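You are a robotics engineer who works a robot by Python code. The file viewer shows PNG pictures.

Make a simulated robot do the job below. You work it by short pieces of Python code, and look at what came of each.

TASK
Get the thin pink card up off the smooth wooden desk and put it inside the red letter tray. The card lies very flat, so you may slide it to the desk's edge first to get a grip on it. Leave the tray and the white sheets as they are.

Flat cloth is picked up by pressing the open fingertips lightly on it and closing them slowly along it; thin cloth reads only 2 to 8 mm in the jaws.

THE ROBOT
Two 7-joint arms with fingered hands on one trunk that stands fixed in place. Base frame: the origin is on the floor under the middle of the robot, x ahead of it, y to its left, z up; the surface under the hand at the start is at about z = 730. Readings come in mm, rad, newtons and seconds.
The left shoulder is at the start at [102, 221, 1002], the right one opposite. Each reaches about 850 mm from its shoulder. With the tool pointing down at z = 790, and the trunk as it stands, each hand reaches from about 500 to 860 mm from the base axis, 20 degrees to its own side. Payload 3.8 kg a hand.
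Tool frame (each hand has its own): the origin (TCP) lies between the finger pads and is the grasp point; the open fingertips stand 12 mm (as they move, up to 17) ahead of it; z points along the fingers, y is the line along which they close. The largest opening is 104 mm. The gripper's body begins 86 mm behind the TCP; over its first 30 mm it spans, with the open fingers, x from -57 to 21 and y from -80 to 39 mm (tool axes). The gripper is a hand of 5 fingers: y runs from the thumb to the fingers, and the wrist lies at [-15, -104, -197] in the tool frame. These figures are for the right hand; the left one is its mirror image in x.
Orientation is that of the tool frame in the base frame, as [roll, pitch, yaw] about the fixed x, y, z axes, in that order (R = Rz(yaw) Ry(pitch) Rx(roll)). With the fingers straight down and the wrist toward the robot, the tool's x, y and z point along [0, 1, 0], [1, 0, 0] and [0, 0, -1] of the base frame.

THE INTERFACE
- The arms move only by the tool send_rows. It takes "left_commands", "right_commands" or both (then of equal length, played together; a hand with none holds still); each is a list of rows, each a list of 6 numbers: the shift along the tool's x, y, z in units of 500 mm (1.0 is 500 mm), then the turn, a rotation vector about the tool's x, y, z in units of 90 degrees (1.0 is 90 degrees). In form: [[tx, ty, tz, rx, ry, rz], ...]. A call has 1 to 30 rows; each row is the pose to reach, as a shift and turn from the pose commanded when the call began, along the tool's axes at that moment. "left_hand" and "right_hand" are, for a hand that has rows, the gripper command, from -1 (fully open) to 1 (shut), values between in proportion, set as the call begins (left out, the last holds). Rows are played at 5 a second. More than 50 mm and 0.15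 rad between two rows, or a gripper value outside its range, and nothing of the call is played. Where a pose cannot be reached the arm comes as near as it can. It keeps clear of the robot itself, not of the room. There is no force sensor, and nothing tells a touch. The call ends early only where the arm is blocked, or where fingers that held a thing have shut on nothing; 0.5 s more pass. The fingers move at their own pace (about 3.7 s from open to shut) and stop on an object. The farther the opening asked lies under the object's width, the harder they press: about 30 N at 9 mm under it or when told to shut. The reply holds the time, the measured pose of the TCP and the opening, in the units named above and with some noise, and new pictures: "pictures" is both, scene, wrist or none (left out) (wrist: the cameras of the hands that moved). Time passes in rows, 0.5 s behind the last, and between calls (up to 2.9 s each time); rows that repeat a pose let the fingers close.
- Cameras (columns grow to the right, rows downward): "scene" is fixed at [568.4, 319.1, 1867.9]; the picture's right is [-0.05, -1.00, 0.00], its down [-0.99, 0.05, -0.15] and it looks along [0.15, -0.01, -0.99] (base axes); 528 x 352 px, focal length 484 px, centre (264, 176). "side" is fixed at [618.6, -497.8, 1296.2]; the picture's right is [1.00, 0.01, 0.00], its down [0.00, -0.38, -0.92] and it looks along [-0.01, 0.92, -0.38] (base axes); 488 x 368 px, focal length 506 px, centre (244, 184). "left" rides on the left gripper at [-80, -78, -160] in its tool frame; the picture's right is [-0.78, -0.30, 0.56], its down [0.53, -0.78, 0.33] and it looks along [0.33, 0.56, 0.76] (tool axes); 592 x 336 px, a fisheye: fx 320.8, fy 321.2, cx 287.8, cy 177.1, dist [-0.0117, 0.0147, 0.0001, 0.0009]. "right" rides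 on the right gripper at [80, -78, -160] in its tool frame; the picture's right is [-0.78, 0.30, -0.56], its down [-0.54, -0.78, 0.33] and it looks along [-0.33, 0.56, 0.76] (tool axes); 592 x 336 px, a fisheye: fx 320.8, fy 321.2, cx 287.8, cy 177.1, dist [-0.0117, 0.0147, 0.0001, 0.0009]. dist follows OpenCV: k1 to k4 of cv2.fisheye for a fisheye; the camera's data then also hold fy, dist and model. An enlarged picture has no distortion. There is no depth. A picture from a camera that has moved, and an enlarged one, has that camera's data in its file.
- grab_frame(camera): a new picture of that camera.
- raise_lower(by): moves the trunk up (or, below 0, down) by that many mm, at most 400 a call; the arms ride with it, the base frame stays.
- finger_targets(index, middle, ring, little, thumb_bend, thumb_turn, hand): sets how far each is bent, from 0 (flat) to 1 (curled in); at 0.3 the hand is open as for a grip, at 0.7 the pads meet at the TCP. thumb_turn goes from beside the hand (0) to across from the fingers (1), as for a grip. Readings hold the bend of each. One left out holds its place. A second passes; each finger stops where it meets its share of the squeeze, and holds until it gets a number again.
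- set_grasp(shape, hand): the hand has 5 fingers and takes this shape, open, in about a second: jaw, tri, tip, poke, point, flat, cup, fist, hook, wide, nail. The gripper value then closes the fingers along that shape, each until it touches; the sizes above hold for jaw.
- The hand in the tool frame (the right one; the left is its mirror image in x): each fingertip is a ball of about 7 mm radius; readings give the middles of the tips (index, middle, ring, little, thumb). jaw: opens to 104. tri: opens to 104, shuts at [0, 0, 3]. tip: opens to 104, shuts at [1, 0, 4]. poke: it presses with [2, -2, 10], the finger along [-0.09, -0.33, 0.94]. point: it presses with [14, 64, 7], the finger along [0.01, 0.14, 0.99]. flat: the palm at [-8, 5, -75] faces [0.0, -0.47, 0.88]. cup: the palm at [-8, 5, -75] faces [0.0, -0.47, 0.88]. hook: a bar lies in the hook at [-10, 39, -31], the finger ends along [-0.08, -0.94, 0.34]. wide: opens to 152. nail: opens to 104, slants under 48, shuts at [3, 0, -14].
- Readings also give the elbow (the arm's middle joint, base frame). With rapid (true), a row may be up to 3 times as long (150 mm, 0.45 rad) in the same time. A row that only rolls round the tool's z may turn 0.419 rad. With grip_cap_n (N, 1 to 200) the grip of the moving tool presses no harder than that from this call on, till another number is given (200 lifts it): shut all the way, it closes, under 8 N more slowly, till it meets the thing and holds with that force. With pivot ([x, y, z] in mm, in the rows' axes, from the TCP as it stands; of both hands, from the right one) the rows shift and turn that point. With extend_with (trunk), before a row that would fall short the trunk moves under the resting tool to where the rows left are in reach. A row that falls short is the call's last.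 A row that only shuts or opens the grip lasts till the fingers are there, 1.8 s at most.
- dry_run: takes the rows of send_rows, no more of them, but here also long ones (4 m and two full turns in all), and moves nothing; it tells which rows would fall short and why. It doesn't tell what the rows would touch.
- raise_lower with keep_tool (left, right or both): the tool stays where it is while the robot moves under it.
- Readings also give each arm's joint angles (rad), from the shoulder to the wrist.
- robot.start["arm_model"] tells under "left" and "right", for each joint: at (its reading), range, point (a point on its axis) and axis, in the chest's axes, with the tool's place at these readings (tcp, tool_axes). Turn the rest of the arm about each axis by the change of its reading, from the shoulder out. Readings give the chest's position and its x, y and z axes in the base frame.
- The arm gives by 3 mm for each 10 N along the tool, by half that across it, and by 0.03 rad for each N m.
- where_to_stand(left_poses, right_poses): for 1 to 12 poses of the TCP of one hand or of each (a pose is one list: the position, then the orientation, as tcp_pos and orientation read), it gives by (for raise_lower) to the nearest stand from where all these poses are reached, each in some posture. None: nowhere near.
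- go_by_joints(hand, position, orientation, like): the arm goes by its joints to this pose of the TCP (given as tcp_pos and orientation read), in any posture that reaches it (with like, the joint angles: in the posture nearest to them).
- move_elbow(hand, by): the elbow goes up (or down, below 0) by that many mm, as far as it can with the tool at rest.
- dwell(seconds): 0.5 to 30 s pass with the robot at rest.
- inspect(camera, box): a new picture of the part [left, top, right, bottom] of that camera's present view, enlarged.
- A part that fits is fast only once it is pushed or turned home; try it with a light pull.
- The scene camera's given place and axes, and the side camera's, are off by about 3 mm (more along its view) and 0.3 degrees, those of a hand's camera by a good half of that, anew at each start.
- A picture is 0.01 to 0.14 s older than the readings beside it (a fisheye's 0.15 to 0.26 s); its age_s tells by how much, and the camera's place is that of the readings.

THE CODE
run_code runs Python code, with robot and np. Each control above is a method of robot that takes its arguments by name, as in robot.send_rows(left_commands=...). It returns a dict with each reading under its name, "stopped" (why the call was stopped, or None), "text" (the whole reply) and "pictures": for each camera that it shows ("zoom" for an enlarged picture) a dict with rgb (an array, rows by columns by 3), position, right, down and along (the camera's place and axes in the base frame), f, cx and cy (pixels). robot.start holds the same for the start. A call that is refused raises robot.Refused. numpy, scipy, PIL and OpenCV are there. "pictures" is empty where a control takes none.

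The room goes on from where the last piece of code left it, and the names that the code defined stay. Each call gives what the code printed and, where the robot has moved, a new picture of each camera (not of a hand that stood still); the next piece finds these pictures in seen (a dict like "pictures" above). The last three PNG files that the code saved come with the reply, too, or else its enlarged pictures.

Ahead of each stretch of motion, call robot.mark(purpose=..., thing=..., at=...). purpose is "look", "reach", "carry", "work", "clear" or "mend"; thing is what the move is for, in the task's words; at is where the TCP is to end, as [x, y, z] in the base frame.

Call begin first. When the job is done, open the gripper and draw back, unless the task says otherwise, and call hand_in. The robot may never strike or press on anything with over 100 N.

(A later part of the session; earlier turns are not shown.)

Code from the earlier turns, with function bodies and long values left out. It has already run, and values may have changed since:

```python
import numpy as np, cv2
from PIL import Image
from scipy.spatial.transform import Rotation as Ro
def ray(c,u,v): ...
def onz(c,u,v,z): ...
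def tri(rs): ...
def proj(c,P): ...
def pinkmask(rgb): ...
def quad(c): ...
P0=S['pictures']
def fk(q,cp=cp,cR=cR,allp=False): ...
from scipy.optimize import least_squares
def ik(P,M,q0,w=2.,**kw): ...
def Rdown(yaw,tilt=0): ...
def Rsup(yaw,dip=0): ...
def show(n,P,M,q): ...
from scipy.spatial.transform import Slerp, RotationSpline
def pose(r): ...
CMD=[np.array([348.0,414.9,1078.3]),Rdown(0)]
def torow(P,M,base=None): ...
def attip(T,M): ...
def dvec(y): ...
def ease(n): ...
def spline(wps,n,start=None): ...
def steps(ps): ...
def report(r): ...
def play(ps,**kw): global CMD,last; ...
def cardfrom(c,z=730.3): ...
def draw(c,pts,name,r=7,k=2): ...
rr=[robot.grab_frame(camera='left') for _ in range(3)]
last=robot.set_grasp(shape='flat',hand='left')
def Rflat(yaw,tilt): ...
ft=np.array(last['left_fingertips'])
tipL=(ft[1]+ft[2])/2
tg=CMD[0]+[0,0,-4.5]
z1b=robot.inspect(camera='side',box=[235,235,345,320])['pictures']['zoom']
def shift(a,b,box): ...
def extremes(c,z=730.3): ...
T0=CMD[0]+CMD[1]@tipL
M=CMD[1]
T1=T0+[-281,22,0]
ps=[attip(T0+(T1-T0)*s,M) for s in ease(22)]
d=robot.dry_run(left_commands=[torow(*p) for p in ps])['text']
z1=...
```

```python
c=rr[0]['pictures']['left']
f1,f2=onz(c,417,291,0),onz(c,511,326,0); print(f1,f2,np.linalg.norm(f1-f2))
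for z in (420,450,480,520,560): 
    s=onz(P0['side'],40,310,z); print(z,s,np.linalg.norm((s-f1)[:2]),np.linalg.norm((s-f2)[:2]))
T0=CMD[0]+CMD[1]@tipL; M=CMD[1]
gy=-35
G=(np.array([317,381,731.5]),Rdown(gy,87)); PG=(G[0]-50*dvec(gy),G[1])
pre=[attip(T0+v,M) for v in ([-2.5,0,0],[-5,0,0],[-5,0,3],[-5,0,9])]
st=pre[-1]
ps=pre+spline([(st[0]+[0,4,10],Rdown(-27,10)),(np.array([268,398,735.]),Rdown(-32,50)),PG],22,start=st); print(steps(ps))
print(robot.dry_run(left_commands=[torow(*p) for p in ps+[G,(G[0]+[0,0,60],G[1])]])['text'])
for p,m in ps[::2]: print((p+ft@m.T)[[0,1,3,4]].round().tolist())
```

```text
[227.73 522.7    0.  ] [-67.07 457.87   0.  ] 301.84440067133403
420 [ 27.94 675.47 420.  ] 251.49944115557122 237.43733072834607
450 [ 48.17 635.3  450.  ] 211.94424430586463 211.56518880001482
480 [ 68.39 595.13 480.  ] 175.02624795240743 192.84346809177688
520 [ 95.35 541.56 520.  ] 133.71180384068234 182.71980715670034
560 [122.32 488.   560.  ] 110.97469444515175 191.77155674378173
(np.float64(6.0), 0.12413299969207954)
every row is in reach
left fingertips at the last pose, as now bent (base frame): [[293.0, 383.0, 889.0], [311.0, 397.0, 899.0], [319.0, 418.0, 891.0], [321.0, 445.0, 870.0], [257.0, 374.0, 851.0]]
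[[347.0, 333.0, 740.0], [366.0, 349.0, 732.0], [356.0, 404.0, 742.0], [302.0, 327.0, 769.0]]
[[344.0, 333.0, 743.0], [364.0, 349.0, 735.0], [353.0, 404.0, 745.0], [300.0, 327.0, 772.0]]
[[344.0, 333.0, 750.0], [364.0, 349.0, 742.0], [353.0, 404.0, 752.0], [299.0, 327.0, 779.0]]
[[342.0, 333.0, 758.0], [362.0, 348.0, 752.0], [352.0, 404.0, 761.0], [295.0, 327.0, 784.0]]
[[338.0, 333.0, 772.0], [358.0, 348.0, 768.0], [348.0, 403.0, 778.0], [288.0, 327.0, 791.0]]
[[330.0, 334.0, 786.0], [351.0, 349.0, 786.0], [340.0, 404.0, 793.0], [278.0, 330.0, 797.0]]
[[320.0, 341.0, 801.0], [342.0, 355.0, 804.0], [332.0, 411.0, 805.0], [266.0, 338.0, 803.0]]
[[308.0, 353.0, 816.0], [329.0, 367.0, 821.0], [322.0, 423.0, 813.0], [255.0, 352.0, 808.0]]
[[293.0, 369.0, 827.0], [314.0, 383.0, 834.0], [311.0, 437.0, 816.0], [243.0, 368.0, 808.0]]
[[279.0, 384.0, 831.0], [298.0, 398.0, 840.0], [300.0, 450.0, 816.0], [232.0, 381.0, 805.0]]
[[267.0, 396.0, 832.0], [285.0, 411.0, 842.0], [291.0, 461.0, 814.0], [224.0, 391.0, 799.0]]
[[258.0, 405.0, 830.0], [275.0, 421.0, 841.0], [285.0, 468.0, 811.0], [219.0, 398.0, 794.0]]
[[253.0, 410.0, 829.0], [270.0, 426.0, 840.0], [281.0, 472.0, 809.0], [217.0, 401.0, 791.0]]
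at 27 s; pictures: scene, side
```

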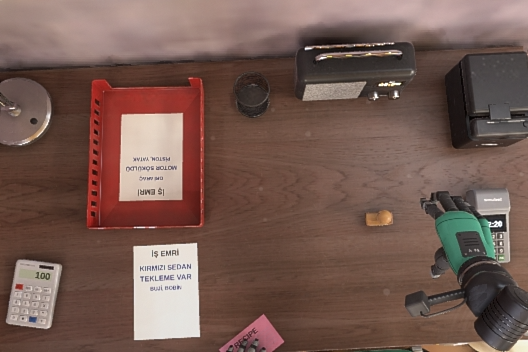

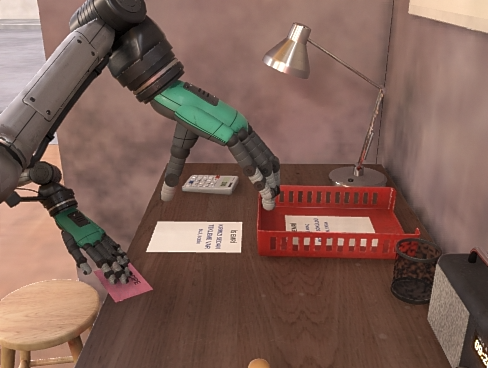

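```python
robot.mark(purpose='reach',thing='pink card',at=[float(v) for v in G[0]])
r=play(ps)
z1=robot.inspect(camera='side',box=[55,230,165,315])['pictures']['zoom']
ex=extremes(z1);print(ex)
if not r['stopped'] and abs(ex[0][0]-293)<8:
    last=robot.set_grasp(shape='jaw',hand='left'); report(last)
z1=robot.inspect(camera='side',box=[45,225,165,315])['pictures']['zoom']
z2=robot.inspect(camera='left',box=[200,130,400,330])['pictures']['zoom']
```

```text
t 32.4 stopped None tcp [274.8 409.5 730.6] d [-1.24 -0.18 -0.9 ] drot(mrad) [4.17 4.22 1.07] w 96.2
 bend [0.01, 0.0, 0.0, 0.0, 0.7, 0.0] tips [[-12.6, 96.0, -24.7], [11.0, 106.0, -19.3], [32.5, 96.8, -23.0], [54.6, 75.4, -35.8], [-39.8, 57.0, -46.9]]
 tips base [[251.9, 410.0, 827.9], [270.3, 425.9, 837.6], [279.2, 446.0, 828.6], [280.3, 472.2, 808.0], [216.3, 401.7, 790.2]]
 q [-0.169, 0.04, 1.019, 1.564, 2.585, -1.782, -1.709] elbow [-24.7, 259.0, 740.0] chest [63.6, 1.0, 1014.3]
[array([287.11, 391.98, 730.3 ]), array([354.77, 288.46, 730.3 ]), array([415.97, 330.61, 730.3 ]), array([345.79, 432.72, 730.3 ])]
t 33.3 stopped None tcp [274.9 409.8 730.8] d [-1.14  0.12 -0.7 ] drot(mrad) [4.17 4.22 1.07] w 99.8
 bend [0.3, 0.28, 0.27, 0.24, 0.32, 0.89] tips [[-6.2, 58.2, 3.2], [10.8, 62.7, 4.8], [28.1, 63.9, -1.0], [45.3, 61.0, -22.3], [-8.6, -52.7, 4.2]]
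 tips base [[276.7, 400.9, 788.7], [288.0, 413.8, 793.1], [293.2, 431.2, 794.7], [285.5, 457.6, 793.0], [270.9, 402.1, 677.9]]
 q [-0.169, 0.04, 1.019, 1.564, 2.585, -1.78, -1.707] elbow [-24.7, 259.0, 740.0] chest [63.6, 1.0, 1014.3]
at 33 s; pictures: scene, left, side, 061_zoom.png, 063_zoom.png, 064_zoom.png
```

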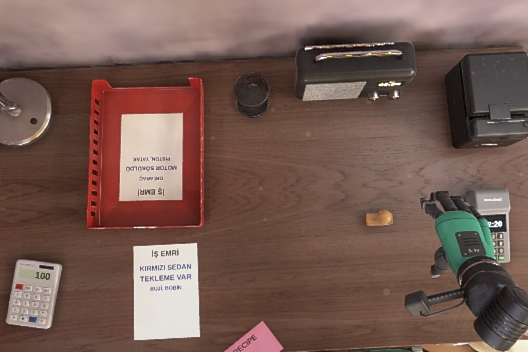

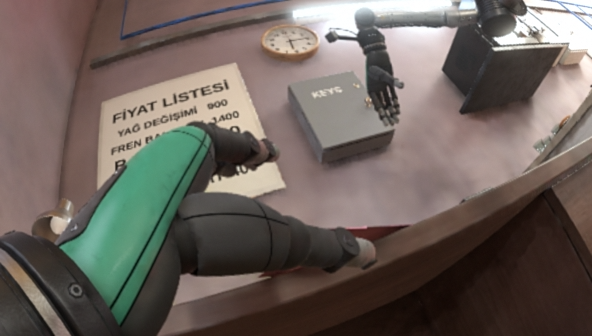

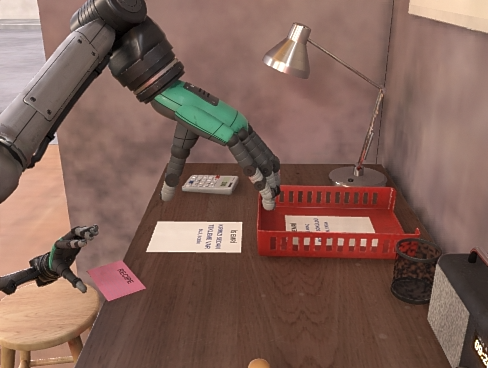

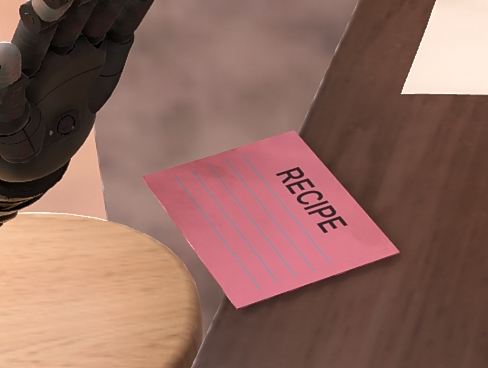

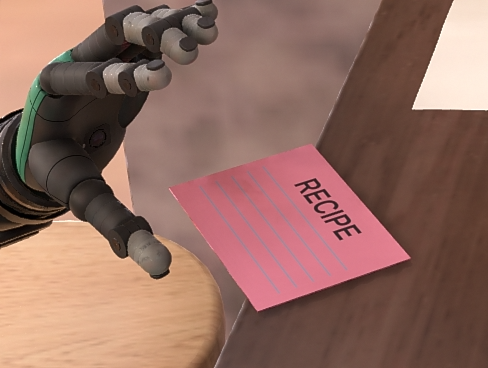

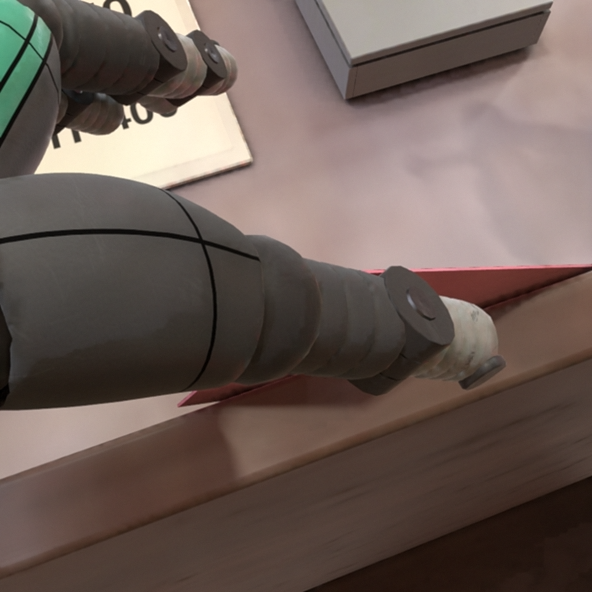

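```python
Pc,m,_=cardfrom(z1); print(Pc,m,[np.linalg.norm(Pc[i]-Pc[i-1]).round(1) for i in range(4)])
G=(np.array([318,382,732.]),Rdown(gy,88))
robot.mark(purpose='reach',thing='pink card',at=[float(v) for v in G[0]])
r=play(spline([G],9),left_hand=0.45)
z1=robot.inspect(camera='side',box=[60,240,150,310])['pictures']['zoom']
z2=robot.inspect(camera='left',box=[230,140,410,320])['pictures']['zoom']
```

```text
[[354.38 288.08 730.3 ]
 [416.81 331.71 730.3 ]
 [344.18 435.64 730.3 ]
 [285.92 387.85 730.3 ]] [350.32 360.82 730.3 ] [np.float64(121.0), np.float64(76.2), np.float64(126.8), np.float64(75.4)]
t 35.6 stopped None tcp [318.1 382.8 731.4] d [ 0.1  0.8 -0.6] drot(mrad) [ 3.29  2.94 -0.93] w 28.3
 bend [0.59, 0.59, 0.59, 0.59, 0.59, 1.0] tips [[-6.2, 21.6, 4.3], [11.0, 21.0, 3.8], [27.0, 21.7, 0.4], [43.0, 24.1, -12.6], [-0.1, -21.8, 3.2]]
 tips base [[318.7, 374.8, 752.8], [328.2, 389.1, 752.2], [334.6, 404.2, 753.1], [333.2, 424.7, 756.0], [320.0, 381.4, 709.5]]
 q [-0.117, 0.0, 0.939, 1.618, 2.529, -1.702, -1.742] elbow [-11.1, 243.5, 733.0] chest [63.6, 1.0, 1014.4]
at 36 s; pictures: scene, left, side, 067_zoom.png, 068_zoom.png
```

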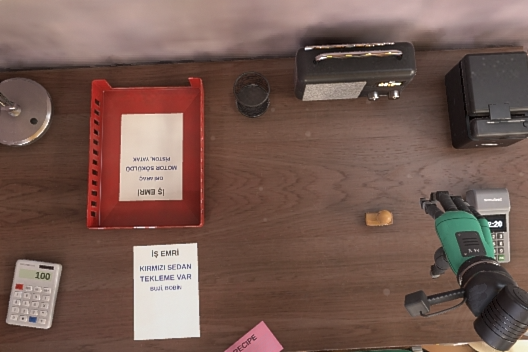

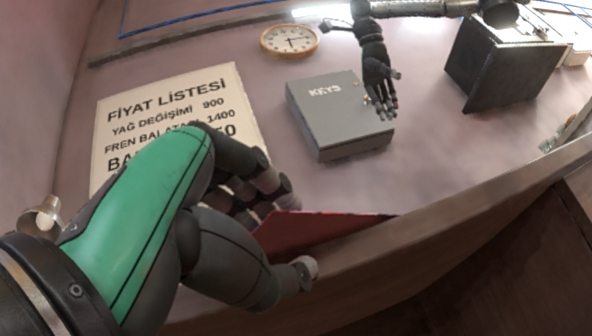

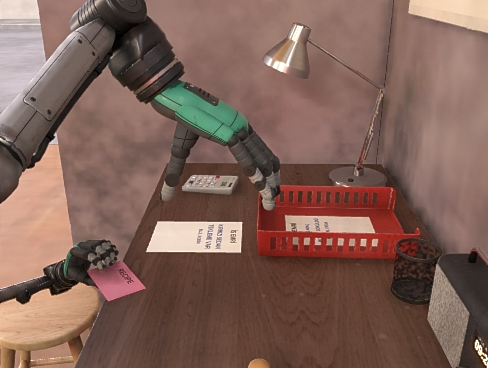

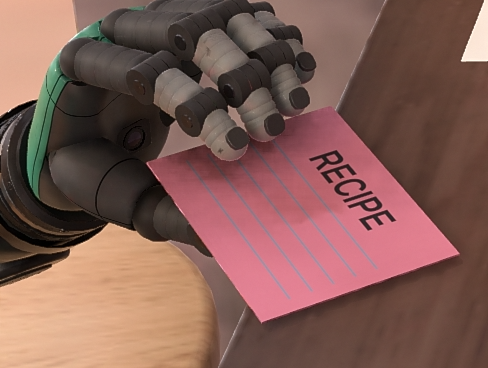

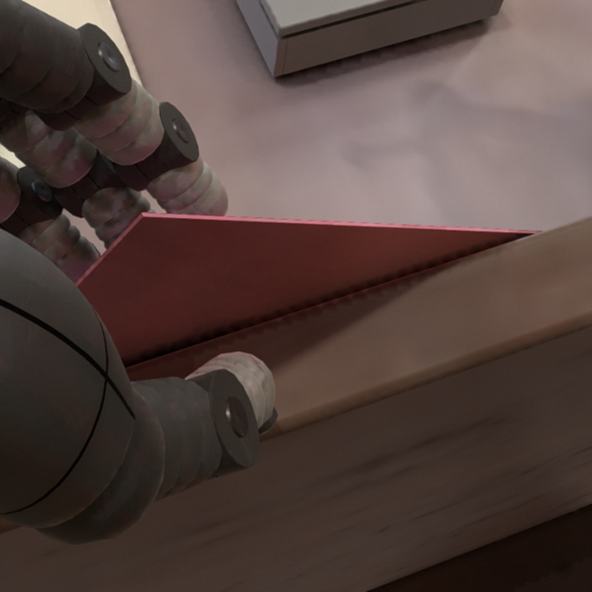

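```python
print(tri([ray(z2,143,214),ray(z1,146,162)]))
robot.mark(purpose='reach',thing='pink card',at=[float(v) for v in G[0]])
r=play([G],left_hand=1,grip_cap_n=15)
z1=robot.inspect(camera='side',box=[60,240,150,310])['pictures']['zoom']
z2=robot.inspect(camera='left',box=[230,140,410,320])['pictures']['zoom']
```

```text
(array([281.11, 393.23, 732.29]), [2.4, 2.4])
t 37.7 stopped None tcp [316.9 382.3 733. ] d [-1.1  0.3  1. ] drot(mrad) [ 8.2  -0.5  -0.92] w 0.0
 bend [0.7, 0.7, 0.71, 0.71, 0.7, 1.0] tips [[-4.3, 5.9, 4.3], [10.7, 5.7, 4.6], [28.2, 5.2, 0.5], [43.0, 3.1, -11.9], [-0.3, -6.5, 3.5]]
 tips base [[318.1, 376.1, 738.7], [327.0, 388.3, 738.6], [333.7, 405.0, 738.4], [331.9, 424.2, 736.9], [319.4, 380.2, 726.4]]
 q [-0.117, -0.002, 0.941, 1.625, 2.529, -1.7, -1.744] elbow [-11.8, 243.7, 728.4] chest [63.6, -1.0, 1015.3]
at 38 s; pictures: scene, left, side, 071_zoom.png, 072_zoom.png
```

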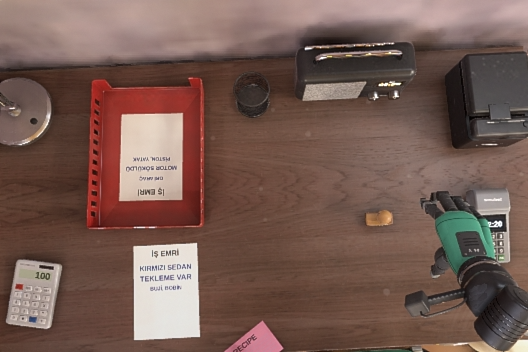

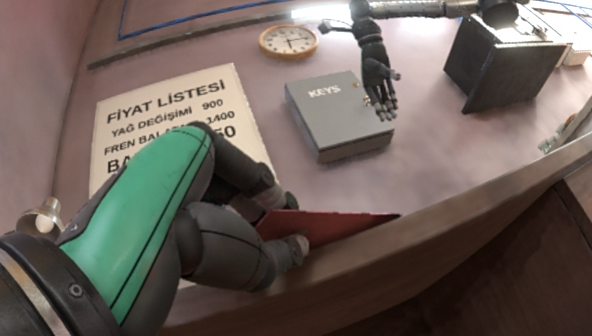

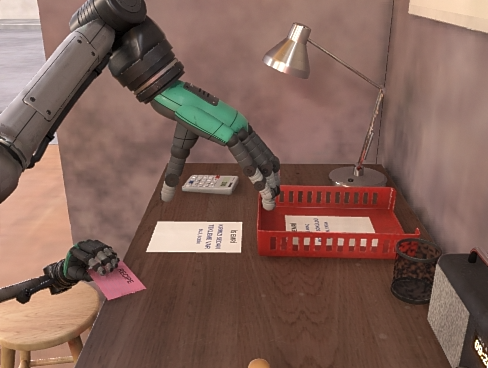

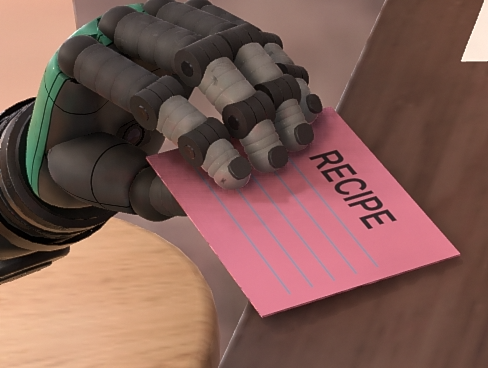

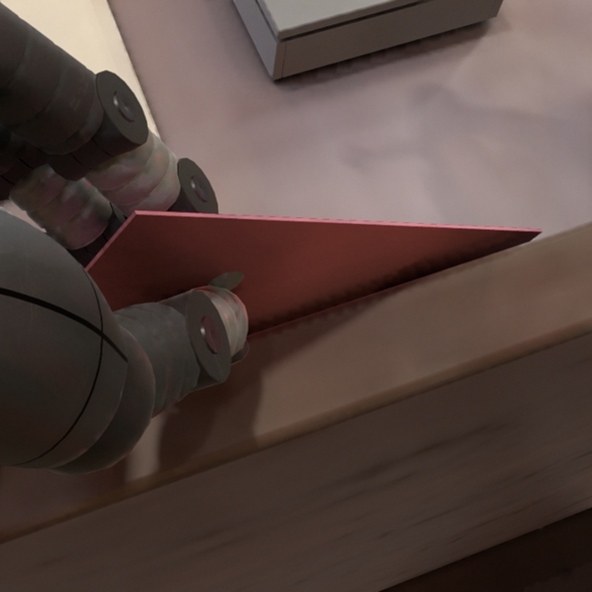

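```python
def Rc(az,dip): return Rdown(az,90-dip)@Ro.from_euler('y',21,degrees=True).as_matrix()
L1=(np.array([328,386,810.]),Rdown(-34,78))
W=[(np.array([410,425,905.]),Rdown(-20,55)),(np.array([630,510,925.]),Rc(-12,46)),(np.array([780,555,880.]),Rc(0,48)),(np.array([800,560,828.]),Rc(0,48))]
d=robot.dry_run(left_commands=[torow(*p) for p in [L1]+W+[(np.array([800,560,804.]),Rc(0,48)),(np.array([755,560,765.]),Rc(0,66))]])['text'];print(d)
robot.mark(purpose='carry',thing='pink card',at=[800,560,804])
ps=spline([(np.array([319,382,765.]),Rdown(-35,86)),L1],8); print(steps(ps))
r=play(ps)
z1=robot.inspect(camera='side',box=[50,185,170,285])['pictures']['zoom']
```

```text
every row is in reach
left fingertips at the last pose, as now bent (base frame): [[762.0, 557.0, 763.0], [759.0, 571.0, 767.0], [755.0, 586.0, 776.0], [746.0, 596.0, 791.0], [749.0, 561.0, 760.0]]
(np.float64(15.302063367534124), 0.04315317237747788)
t 39.8 stopped None tcp [326.5 386.3 810.6] d [-1.5  0.3  0.6] drot(mrad) [-3.74 -0.18  1.62] w 0.0
 bend [0.7, 0.71, 0.71, 0.72, 0.71, 1.0] tips [[-6.4, 6.4, 3.7], [11.2, 3.8, 4.5], [27.1, 3.5, -0.2], [41.1, 1.4, -12.8], [-0.3, -7.5, 2.9]]
 tips base [[327.0, 378.2, 816.1], [337.1, 392.7, 813.4], [342.1, 408.5, 814.0], [339.3, 427.2, 814.5], [327.4, 385.3, 802.7]]
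 q [-0.23, 0.03, 1.012, 1.963, 2.489, -1.452, -1.531] elbow [-41.1, 251.6, 749.0] chest [63.8, -0.8, 1015.2]
at 40 s; pictures: scene, left, side, 076_zoom.png
```

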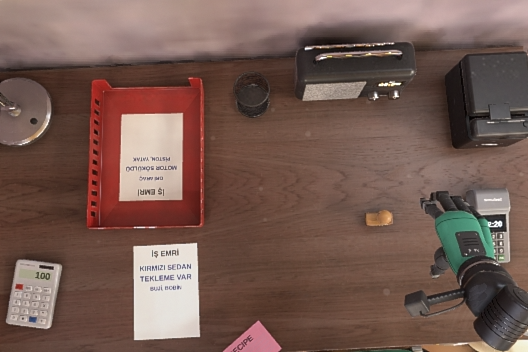

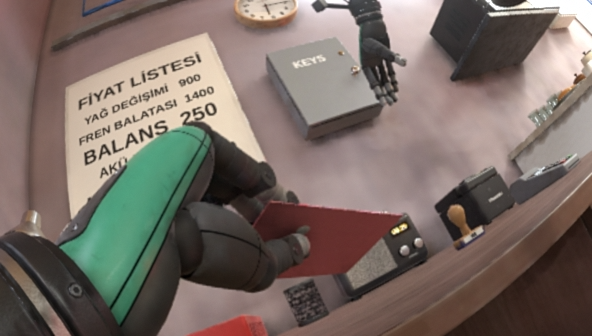

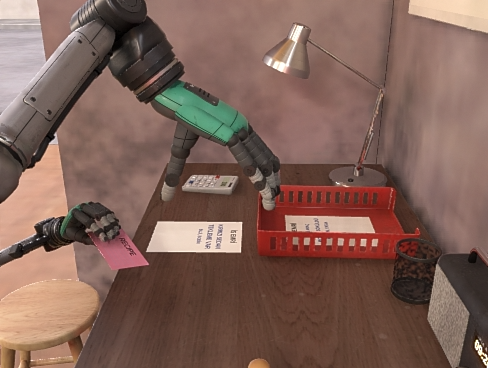

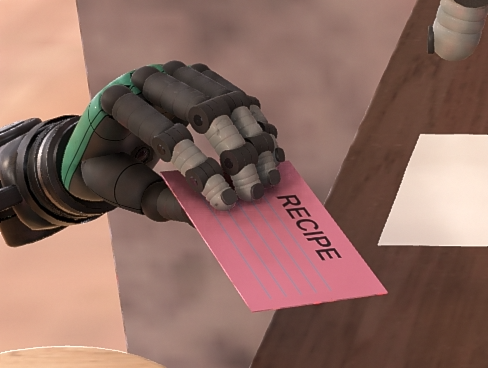

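```python
z2=robot.inspect(camera='left',box=[235,130,425,320])['pictures']['zoom']
lf=seen['left']
CC=np.array([[0,0,0],[0,0,127],[76.2,0,127],[76.2,0,0.]])
def fitcard(obs,x0):
    def f(x):
        Pw=x[:3]+CC@Ro.from_rotvec(x[3:]).as_matrix().T
        out=[]
        for c,i,u,v in obs:
            o,d=ray(c,u,v); out+=list(np.cross(Pw[i]-o,d))
        return out
    s=least_squares(f,x0); R_=Ro.from_rotvec(s.x[3:]).as_matrix()
    return s.x[:3]+CC@R_.T,R_,np.abs(s.fun).max()
def sidefix(c): 
    c=dict(c); c['position']=c['position']+np.array([-4,1.3,2.]); return c
p,m=pose(last); s1=sidefix(z1)
Pw,Rk,e=fitcard([(s1,0,159,172),(s1,1,251,311),(s1,2,388,293),(lf,0,271,201),(lf,1,403,214),(lf,2,343,273)],np.r_[p+m@[-12,0,-34],Ro.from_matrix(m).as_rotvec()])
print(Pw,e); print((Pw-p)@m); print(Ro.from_matrix(m.T@Rk).as_rotvec(degrees=True))
```

```text
[[288.63 395.57 822.84]
 [363.5  295.8  798.99]
 [420.89 342.95 781.93]
 [346.01 442.71 805.78]] 2.3711369157443016
[[-13.47   4.41 -38.33]
 [-54.43   5.18  81.88]
 [ 16.76  -6.92 106.21]
 [ 57.72  -7.69 -14.  ]]
[  1.16 -18.8   -9.11]
at 40 s; pictures: 078_zoom.png
```

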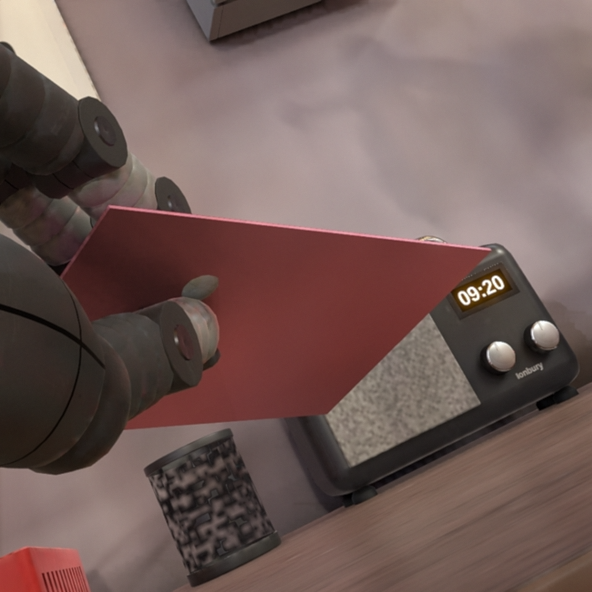

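```python
Rin=m.T@Rk; Cin=(Pw-p)@m
far=(Cin[1]+Cin[2])/2
def put(edge,az,dip):
    M=Rdown(az,90-dip)@Rin.T
    return np.array(edge,float)-M@far,M
for az in (0,10):
  for dip in (48,54,60):
    P,M=put([865,580,734],az,dip)
    print(az,dip,'tcp',P,'cam',P+M@[-80,-78,-160],'wrist',P+M@[15,-104,-197],'thumb base',P+M@[-10,-52,-100],np.linalg.norm(P+M@[15,-104,-197]-[102,221,1002]))
```

```text
0 48 tcp [800.96 567.43 804.29] cam [644.87 453.98 833.47] wrist [591.25 535.05 873.75] thumb base [696.9  534.41 834.06] 595.3499335174822
0 54 tcp [808.66 567.43 810.6 ] cam [656.48 453.98 855.93] wrist [607.36 535.05 901.6 ] thumb base [708.28 534.41 851.08] 603.4029953128681
0 60 tcp [816.97 567.43 816.07] cam [670.36 453.98 877.06] wrist [626.29 535.05 927.62] thumb base [721.38 534.41 866.82] 615.6627200432206
10 48 tcp [804.12 556.5  804.29] cam [670.1  417.67 833.47] wrist [603.22 488.2  873.75] thumb base [707.37 505.91 834.06] 582.2877315361183
10 54 tcp [811.7  557.83 810.6 ] cam [681.53 419.69 855.93] wrist [619.08 490.99 901.6 ] thumb base [718.58 507.89 851.08] 591.9016124647775
10 60 tcp [819.89 559.28 816.07] cam [695.2  422.1  877.06] wrist [637.72 494.28 927.62] thumb base [731.48 510.16 866.82] 605.9821058987095
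at 40 s; pictures: none, as the robot has not moved
```

```python
AZ=6
F=put([865,580,734],AZ,50)
Rm=Slerp([0,1],Ro.from_matrix([Rdown(-22,55),F[1]]))(0.7).as_matrix()
W=[(np.array([405,422,905.]),Rdown(-22,55)),(np.array([630,505,925.]),Rm),(F[0]+[-22,-6,80],F[1]),(F[0]+[0,0,18],F[1])]
ps=spline(W,30); print(steps(ps))
d=robot.dry_run(left_commands=[torow(*p) for p in ps])['text'];print(d)
if d.startswith('every'):
    robot.mark(purpose='carry',thing='pink card',at=[float(v) for v in F[0]])
    r=play(ps)
    z1=robot.inspect(camera='side',box=[235,160,395,280])['pictures']['zoom']
    z2=robot.inspect(camera='left',box=[235,100,465,330])['pictures']['zoom']
    z3=robot.inspect(camera='scene',box=[80,90,220,200])['pictures']['zoom']
```

```text
(np.float64(34.44538935456663), 0.0719992433240133)
every row is in reach
left fingertips at the last pose, as now bent (base frame): [[813.0, 555.0, 823.0], [808.0, 572.0, 828.0], [802.0, 585.0, 836.0], [790.0, 594.0, 850.0], [801.0, 562.0, 818.0]]
t 46.3 stopped None tcp [804.8 560.7 825.5] d [-0.3  -0.36  1.01] drot(mrad) [1.41 2.36 2.49] w 0.0
 bend [0.7, 0.7, 0.71, 0.72, 0.7, 1.0] tips [[-7.0, 6.1, 3.0], [10.2, 5.7, 2.7], [27.5, 2.0, 0.7], [41.1, 1.4, -12.8], [-0.8, -7.7, 1.9]]
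 tips base [[812.7, 555.0, 824.8], [808.9, 570.7, 830.7], [801.6, 586.1, 835.8], [790.4, 593.4, 849.5], [800.1, 561.3, 819.1]]
 q [-1.173, 2.201, 1.033, 0.894, -0.471, -0.216, 2.07] elbow [292.8, 445.4, 1001.0] chest [63.4, 1.3, 1015.8]
at 46 s; pictures: scene, left, side, 081_zoom.png, 082_zoom.png, 083_zoom.png
```

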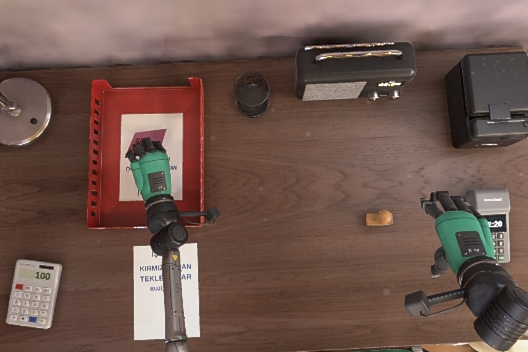

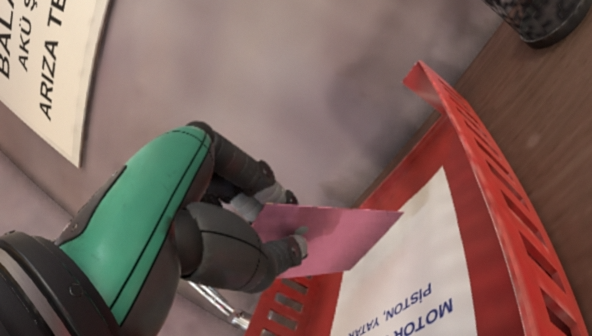

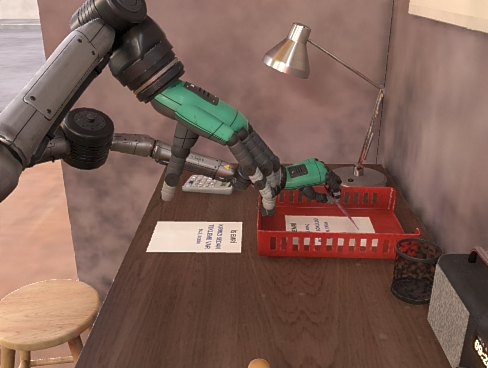

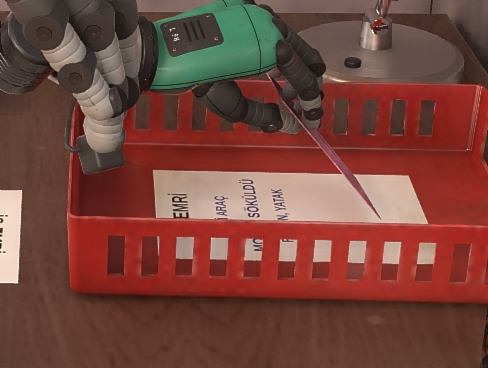

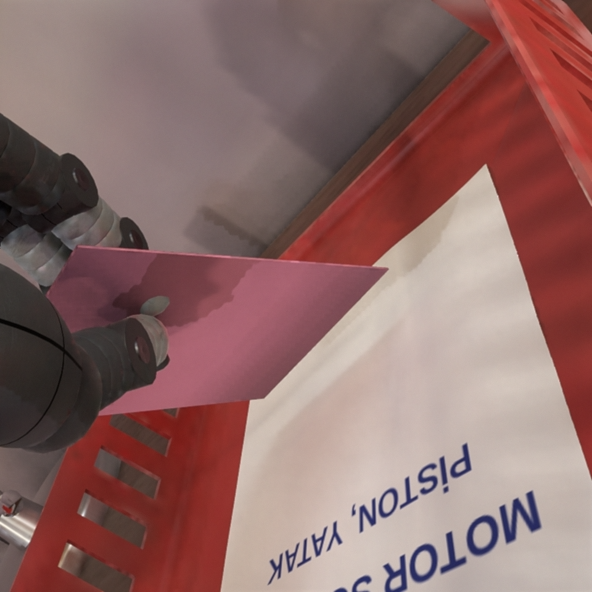

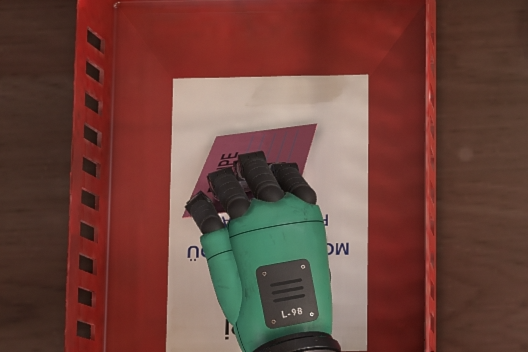

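```python
def leftfix(c):
    c=dict(c); l=seen['left']; c['position']=c['position']+2.8*l['right']-2.5*l['down']; return c
s1=sidefix(z1); l2=leftfix(z2)
print('sheet corner',tri([ray(l2,486,165),ray(z3,368,74)]))
print('sheet far left',tri([ray(s1,409,175),ray(z3,173,78)]))
print('card r',tri([ray(l2,388,269),ray(z3,317,123)]),tri([ray(l2,388,269),ray(z3,317,123),ray(s1,381,219)]))
print('card l',tri([ray(l2,264,398),ray(z3,217,137)]))
p,m=pose(last); print(p+Cin@m.T)
for z in (730,734,738): print(z,np.linalg.norm(onz(z3,368,74,z)-onz(z3,173,78,z)))
```

```text
sheet corner (array([906.98, 498.05, 740.12]), [0.9, 0.9])
sheet far left (array([913.57, 645.17, 735.29]), [0.0, 0.0])
card r (array([866.76, 533.81, 756.31]), [0.6, 0.6]) (array([867.23, 533.94, 754.7 ]), [1.5, 0.4, 1.3])
card l (array([860.99, 608.09, 753.47]), [0.3, 0.3])
[[787.62 533.13 850.3 ]
 [868.56 542.01 752.84]
 [860.4  617.77 752.96]
 [779.47 608.9  850.43]]
730 148.0071617234393
734 147.48687993515054
738 146.96659814686188
at 46 s; pictures: none, as the robot has not moved
```

```python
D=(CMD[0]+[0,0,-17],CMD[1])
M2=Rdown(AZ,90-66)@Rin.T; M1=Rdown(AZ,90-59)@Rin.T
E2=(np.array([720,560,754.])-M2@[0,-49,3],M2)
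E1=(np.array([800,561,788.]),M1)
ps2=spline([E1,E2],16,start=D)
for P,M in ps2[::5]: print('tcp',P,'cam',P+M@[-80,-78,-160],'wrist',P+M@[15,-104,-197],'thumb base',P+M@[-10,-52,-100],'thumb',P+M@[0,-49,3])
d=robot.dry_run(left_commands=[torow(*p) for p in [D]+ps2])['text'];print(d)
if d.startswith('every'):
    robot.mark(purpose='carry',thing='pink card',at=[float(v) for v in D[0]])
    r=play(spline([D],4))
    z0=robot.inspect(camera='left',box=[235,100,465,330])['pictures']['zoom']
    robot.mark(purpose='clear',thing='pink card',at=[float(v) for v in E2[0]])
    r=play(ps2,left_hand=-0.6)
    z1=robot.inspect(camera='side',box=[235,160,395,280])['pictures']['zoom']
    z2=robot.inspect(camera='left',box=[235,100,465,330])['pictures']['zoom']
```

```text
tcp [805.1  561.06 807.01] cam [662.94 432.05 842.11] wrist [602.71 507.23 884.41] thumb base [706.27 517.48 840.71] thumb [768.95 566.05 774.17]
tcp [802.71 561.04 793.63] cam [664.94 432.49 844.41] wrist [609.29 508.15 891.82] thumb base [707.85 517.87 837.7 ] thumb [763.4  565.69 764.59]
tcp [784.02 558.9  779.94] cam [653.7  431.13 849.06] wrist [604.28 507.45 902.  ] thumb base [695.37 516.38 835.97] thumb [741.41 563.21 755.93]
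tcp [763.71 555.81 775.94] cam [636.9  428.41 851.92] wrist [590.09 505.   906.81] thumb base [677.89 513.59 836.4 ] thumb [720. 560. 754.]
every row is in reach
left fingertips at the last pose, as now bent (base frame): [[770.0, 550.0, 774.0], [768.0, 566.0, 778.0], [763.0, 582.0, 786.0], [756.0, 590.0, 803.0], [757.0, 557.0, 772.0]]
t 47.5 stopped None tcp [804.4 559.5 807.6] d [-0.7  -1.56  0.11] drot(mrad) [-0.55  1.96  1.48] w 0.0
 bend [0.7, 0.71, 0.71, 0.72, 0.7, 1.0] tips [[-7.0, 6.1, 3.0], [9.7, 3.7, 4.2], [26.8, 1.5, 0.8], [41.1, 1.4, -12.8], [-0.8, -7.7, 1.9]]
 tips base [[812.3, 553.7, 806.9], [808.0, 569.8, 810.3], [801.0, 584.3, 817.2], [790.0, 592.3, 831.6], [799.7, 560.1, 801.2]]
 q [-1.18, 2.232, 0.958, 0.866, -0.604, -0.244, 2.272] elbow [298.5, 436.7, 998.2] chest [63.7, 1.2, 1015.7]
t 50.9 stopped None tcp [763.3 555.5 776.3] d [-0.41 -0.31  0.36] drot(mrad) [ 0.43  0.16 -3.  ] w 83.2
 bend [0.38, 0.38, 0.38, 0.4, 0.38, 0.99] tips [[-6.2, 48.7, 4.4], [10.8, 48.8, 4.0], [28.6, 49.1, 0.3], [42.6, 48.6, -13.6], [1.2, -49.1, 2.5]]
 tips base [[810.2, 548.1, 789.6], [808.6, 563.8, 796.1], [805.9, 579.0, 805.7], [798.8, 587.0, 822.3], [719.2, 560.8, 755.2]]
 q [-0.836, 2.353, 0.314, 1.014, -0.229, -0.11, 2.288] elbow [310.3, 423.0, 1058.1] chest [64.2, -0.3, 1015.0]
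at 51 s; pictures: scene, left, side, 087_zoom.png, 089_zoom.png, 090_zoom.png
```

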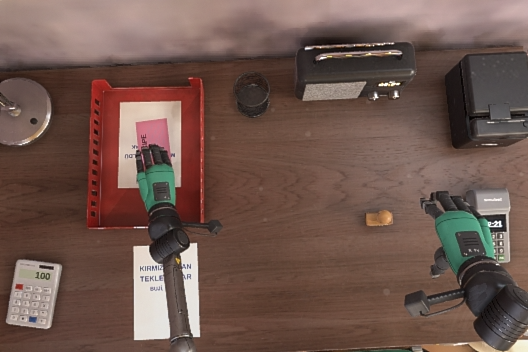

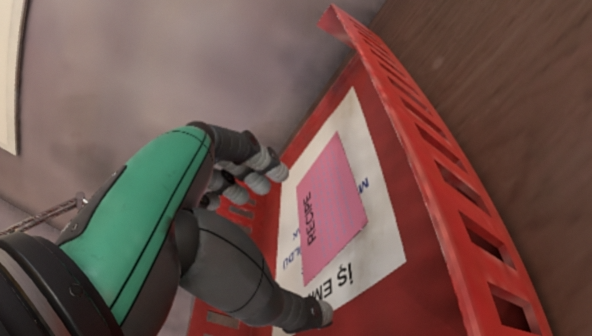

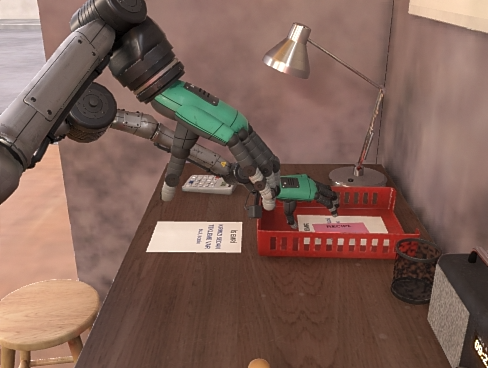

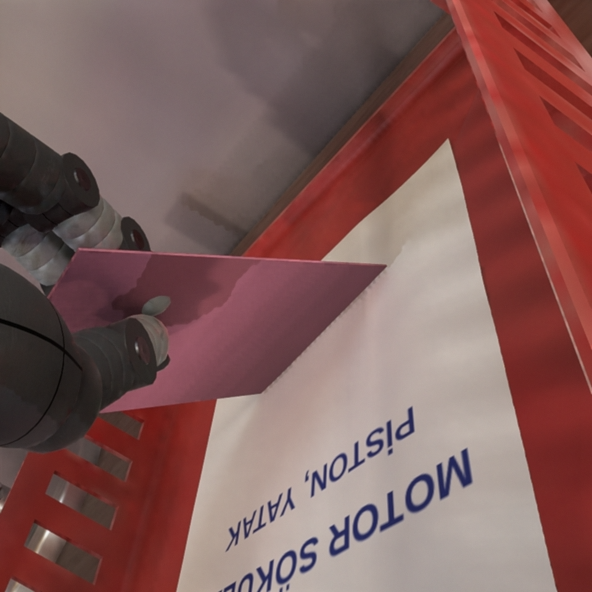

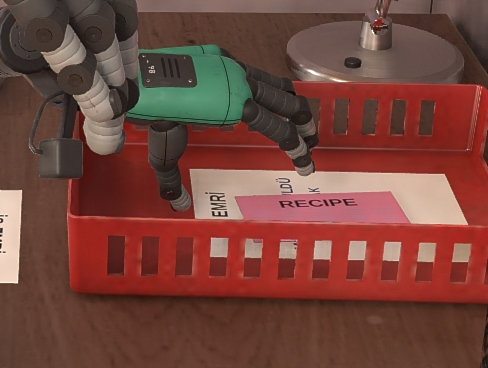

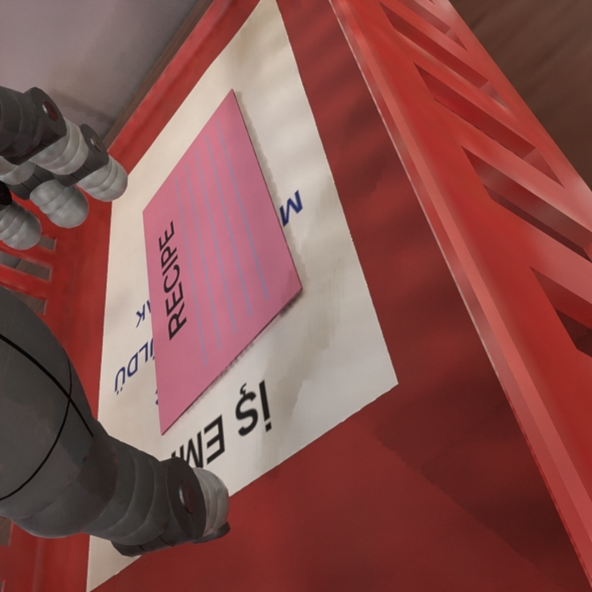

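```python
z4=robot.inspect(camera='scene',box=[80,90,220,200])['pictures']['zoom']
print('before',onz(s1,409,175,736),onz(s1,153,170,736))
s2=sidefix(z1); print('now',onz(s2,445,174,736),onz(s2,190,169,736))
l2=leftfix(z2)
for z in (733,736,739): print(z,'sheet near corners',onz(l2,398,384,z),onz(l2,88,590,z),'card',[onz(l2,u,v,z).round(1) for u,v in [(302,289),(162,435),(143,211),(232,89)]])
print(tri([ray(l2,88,590),ray(s2,190,169)]),tri([ray(l2,162,435),ray(s2,234,195)]),tri([ray(l2,143,211),ray(s2,394,191)]))
```

```text
before [913.21 643.74 736.  ] [703.75 650.37 736.  ]
now [943.18 645.97 736.  ] [734.47 652.64 736.  ]
733 sheet near corners [732.55 508.45 733.  ] [737.69 657.03 733.  ] card [array([778. , 529.1, 733. ]), array([771.2, 606.7, 733. ]), array([902.4, 618.2, 733. ]), array([909. , 540.5, 733. ])]
736 sheet near corners [730.15 506.33 736.  ] [735.15 651.13 736.  ] card [array([774.4, 526.4, 736. ]), array([767.9, 602.1, 736. ]), array([895.7, 613.3, 736. ]), array([902.1, 537.6, 736. ])]
739 sheet near corners [727.74 504.2  739.  ] [732.62 645.23 739.  ] card [array([770.9, 523.8, 739. ]), array([764.5, 597.4, 739. ]), array([889. , 608.4, 739. ]), array([895.2, 534.6, 739. ])]
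(array([734.06, 648.67, 737.6 ]), [0.3, 0.3]) (array([764.39, 597.4 , 739.7 ]), [0.6, 0.6]) (array([894.4 , 612.48, 736.79]), [0.2, 0.2])
at 51 s; pictures: 092_zoom.png
```

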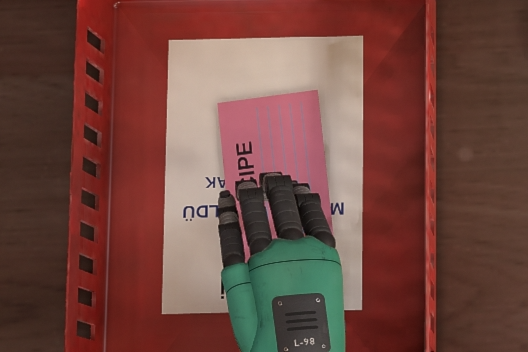

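```python
tipL=np.array([0,-59.3,1.5]); M=Rdown(27,18)
K=attip([747,526,740.5],M)
ps=spline([attip([740,533,760],Rdown(26,19)),attip([747,526,750],M),K],10); print(steps(ps))
d=robot.dry_run(left_commands=[torow(*p) for p in ps+[attip([717,524,740.5],M)]])['text'];print(d)
P=attip([717,524,740.5],M)[0]
print('cam',P+M@[-80,-78,-160],'wrist',P+M@[15,-104,-197],'thumb base',P+M@[-10,-68,-100])
if d.startswith('every'):
    robot.mark(purpose='mend',thing='white sheet',at=[float(v) for v in K[0]])
    r=play(ps,left_hand=-1)
    z2=robot.inspect(camera='left',box=[270,240,390,336])['pictures']['zoom']
```

```text
(np.float64(10.995765653249231), 0.11049966528565809)
every row is in reach
left fingertips at the last pose, as now bent (base frame): [[811.0, 565.0, 772.0], [804.0, 581.0, 772.0], [795.0, 595.0, 776.0], [784.0, 605.0, 789.0], [724.0, 529.0, 742.0]]
cam [693.01 421.99 888.32] wrist [617.66 490.22 915.47] thumb base [686.22 497.09 834.34]
t 54.5 stopped None tcp [795.5 551.7 761.1] d [-1.34  0.31  0.85] drot(mrad) [-6.07  0.9   0.96] w 102.6
 bend [0.31, 0.3, 0.3, 0.33, 0.3, 0.97] tips [[-5.8, 56.8, 3.1], [11.1, 58.8, 4.1], [27.1, 60.0, -0.3], [42.5, 55.7, -18.6], [-0.4, -59.1, 2.1]]
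 tips base [[847.1, 571.6, 775.5], [841.4, 587.7, 775.1], [833.9, 601.9, 779.6], [818.3, 611.2, 795.6], [746.2, 526.0, 741.0]]
 q [-1.164, 2.48, 0.735, 0.534, 1.822, -0.346, 0.578] elbow [345.3, 385.7, 1000.2] chest [63.7, -0.5, 1015.5]
at 54 s; pictures: scene, left, side, 095_zoom.png
```

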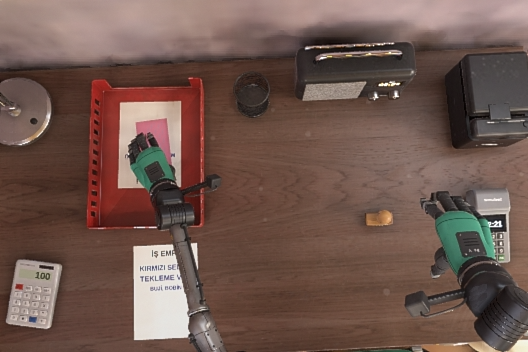

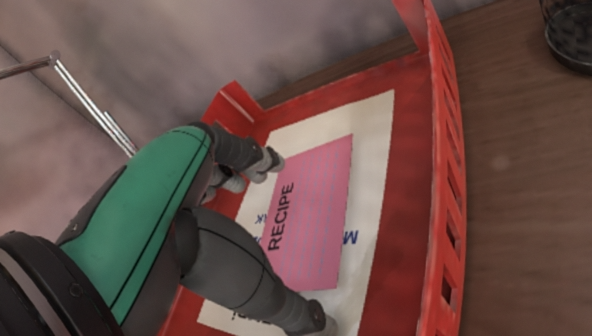

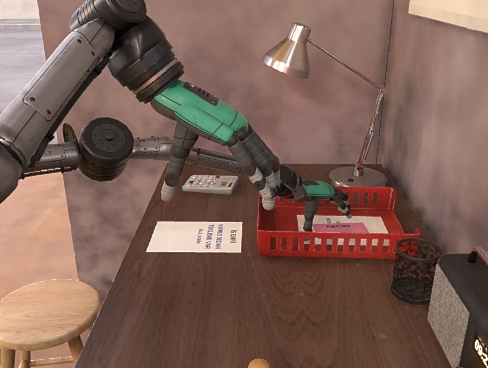

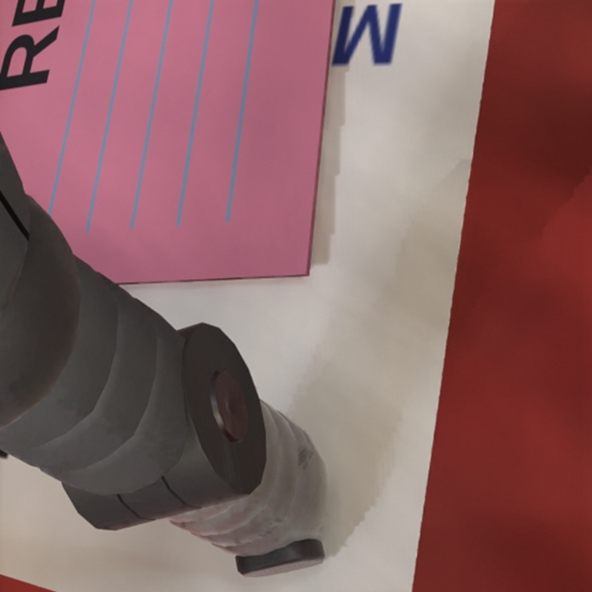

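```python
T0=np.array([747,526,738.3]);T1=np.array([717,523.5,738.3])
ps=[attip(T0,Rdown(27,18))]+[attip(T0+(T1-T0)*s,Rdown(27,18-4*s)) for s in ease(8)]
robot.mark(purpose='mend',thing='white sheet',at=[float(v) for v in ps[-1][0]])
r=play(ps)
z1=robot.inspect(camera='side',box=[235,160,395,280])['pictures']['zoom']
z4=robot.inspect(camera='scene',box=[80,90,220,200])['pictures']['zoom']
```

```text
t 56.8 stopped None tcp [766.6 547.5 755.4] d [-1.34 -1.96  1.3 ] drot(mrad) [-3.48  2.44 -3.04] w 99.1
 bend [0.31, 0.3, 0.3, 0.32, 0.04, 0.97] tips [[-5.8, 56.8, 3.1], [11.1, 58.8, 4.1], [27.1, 60.0, -0.3], [42.5, 55.7, -18.6], [1.0, -63.5, -1.1]]
 tips base [[819.1, 567.6, 765.9], [813.4, 583.6, 765.4], [806.3, 598.0, 769.9], [791.7, 607.9, 786.7], [710.9, 520.4, 741.3]]
 q [-1.012, 2.424, 0.538, 0.75, 1.838, -0.342, 0.675] elbow [332.5, 403.3, 1029.7] chest [63.8, -0.8, 1016.5]
at 57 s; pictures: scene, left, side, 098_zoom.png, 099_zoom.png
```

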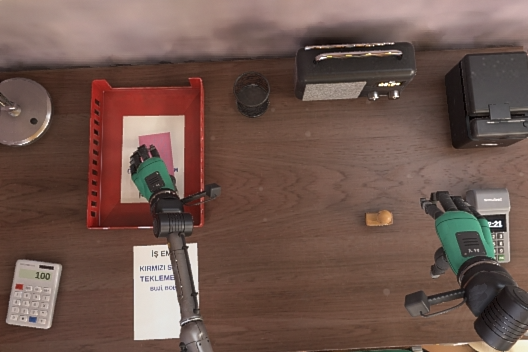

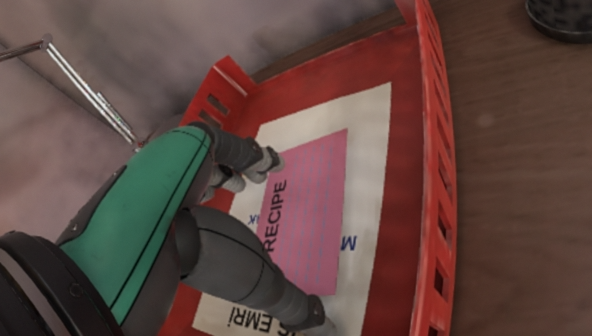

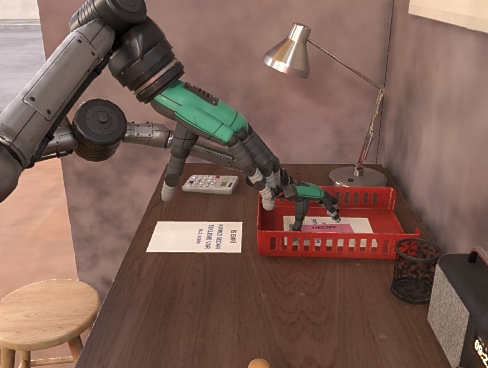

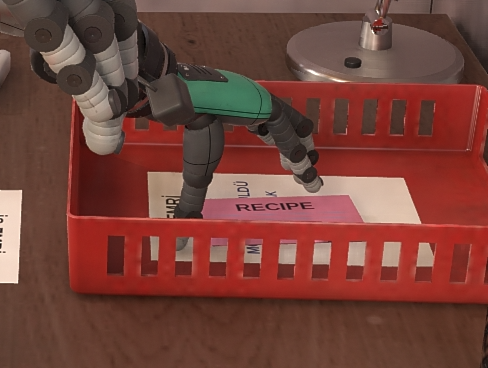

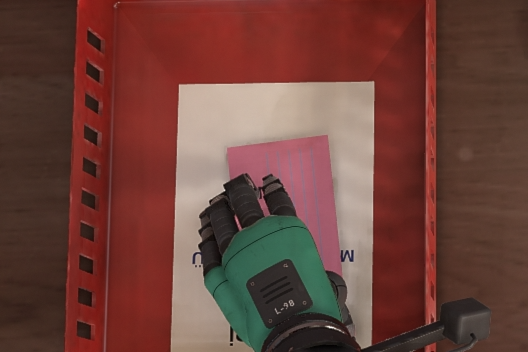

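```python
P,M=CMD
Fin=(np.array([520,430,950.]),Rdown(0,12))
ps=spline([(P+[0,0,25],M),(P+[-25,-12,105],Rdown(25,16)),(np.array([640,485,925.]),Rdown(13,15)),Fin],18); print(steps(ps))
d=robot.dry_run(left_commands=[torow(*p) for p in ps])['text'];print(d)
if d.startswith('every'):
    robot.mark(purpose='clear',thing='red letter tray',at=[float(v) for v in Fin[0]])
    r=play(ps,left_hand=-1)
    z1=robot.inspect(camera='side',box=[235,160,435,290])['pictures']['zoom']
    z4=robot.inspect(camera='scene',box=[80,90,220,200])['pictures']['zoom']
    now=robot.grab_frame(camera='scene')['pictures']['scene']['rgb']
    Image.fromarray(z1['rgb']).save('s.png');Image.fromarray(z4['rgb']).save('t.png')
    Image.fromarray(np.vstack([P0['scene']['rgb'],now])).resize((1056,1408),Image.LANCZOS).save('cmp.png')
```

```text
(np.float64(34.745200166177824), 0.05914566576771928)
every row is in reach
left fingertips at the last pose, as now bent (base frame): [[575.0, 424.0, 959.0], [578.0, 441.0, 959.0], [578.0, 458.0, 963.0], [569.0, 472.0, 979.0], [457.0, 431.0, 938.0]]
t 60.8 stopped None tcp [519.8 429.7 950.8] d [-0.2 -0.3  0.8] drot(mrad) [ 3.   -0.15  4.2 ] w 99.2
 bend [0.31, 0.3, 0.3, 0.31, 0.15, 0.97] tips [[-5.8, 56.8, 3.1], [11.1, 58.8, 4.1], [27.1, 60.0, -0.3], [43.2, 56.4, -19.8], [0.8, -60.1, 0.7]]
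 tips base [[576.0, 424.1, 959.6], [578.1, 441.0, 959.1], [578.3, 457.0, 963.7], [570.7, 473.0, 982.0], [461.2, 430.3, 937.6]]
 q [0.93, 2.082, -0.496, 2.053, 1.772, -0.693, 0.323] elbow [49.0, 484.9, 1125.5] chest [64.2, -0.6, 1016.2]
at 61 s; pictures: scene, left, side, s.png, t.png, cmp.png
```

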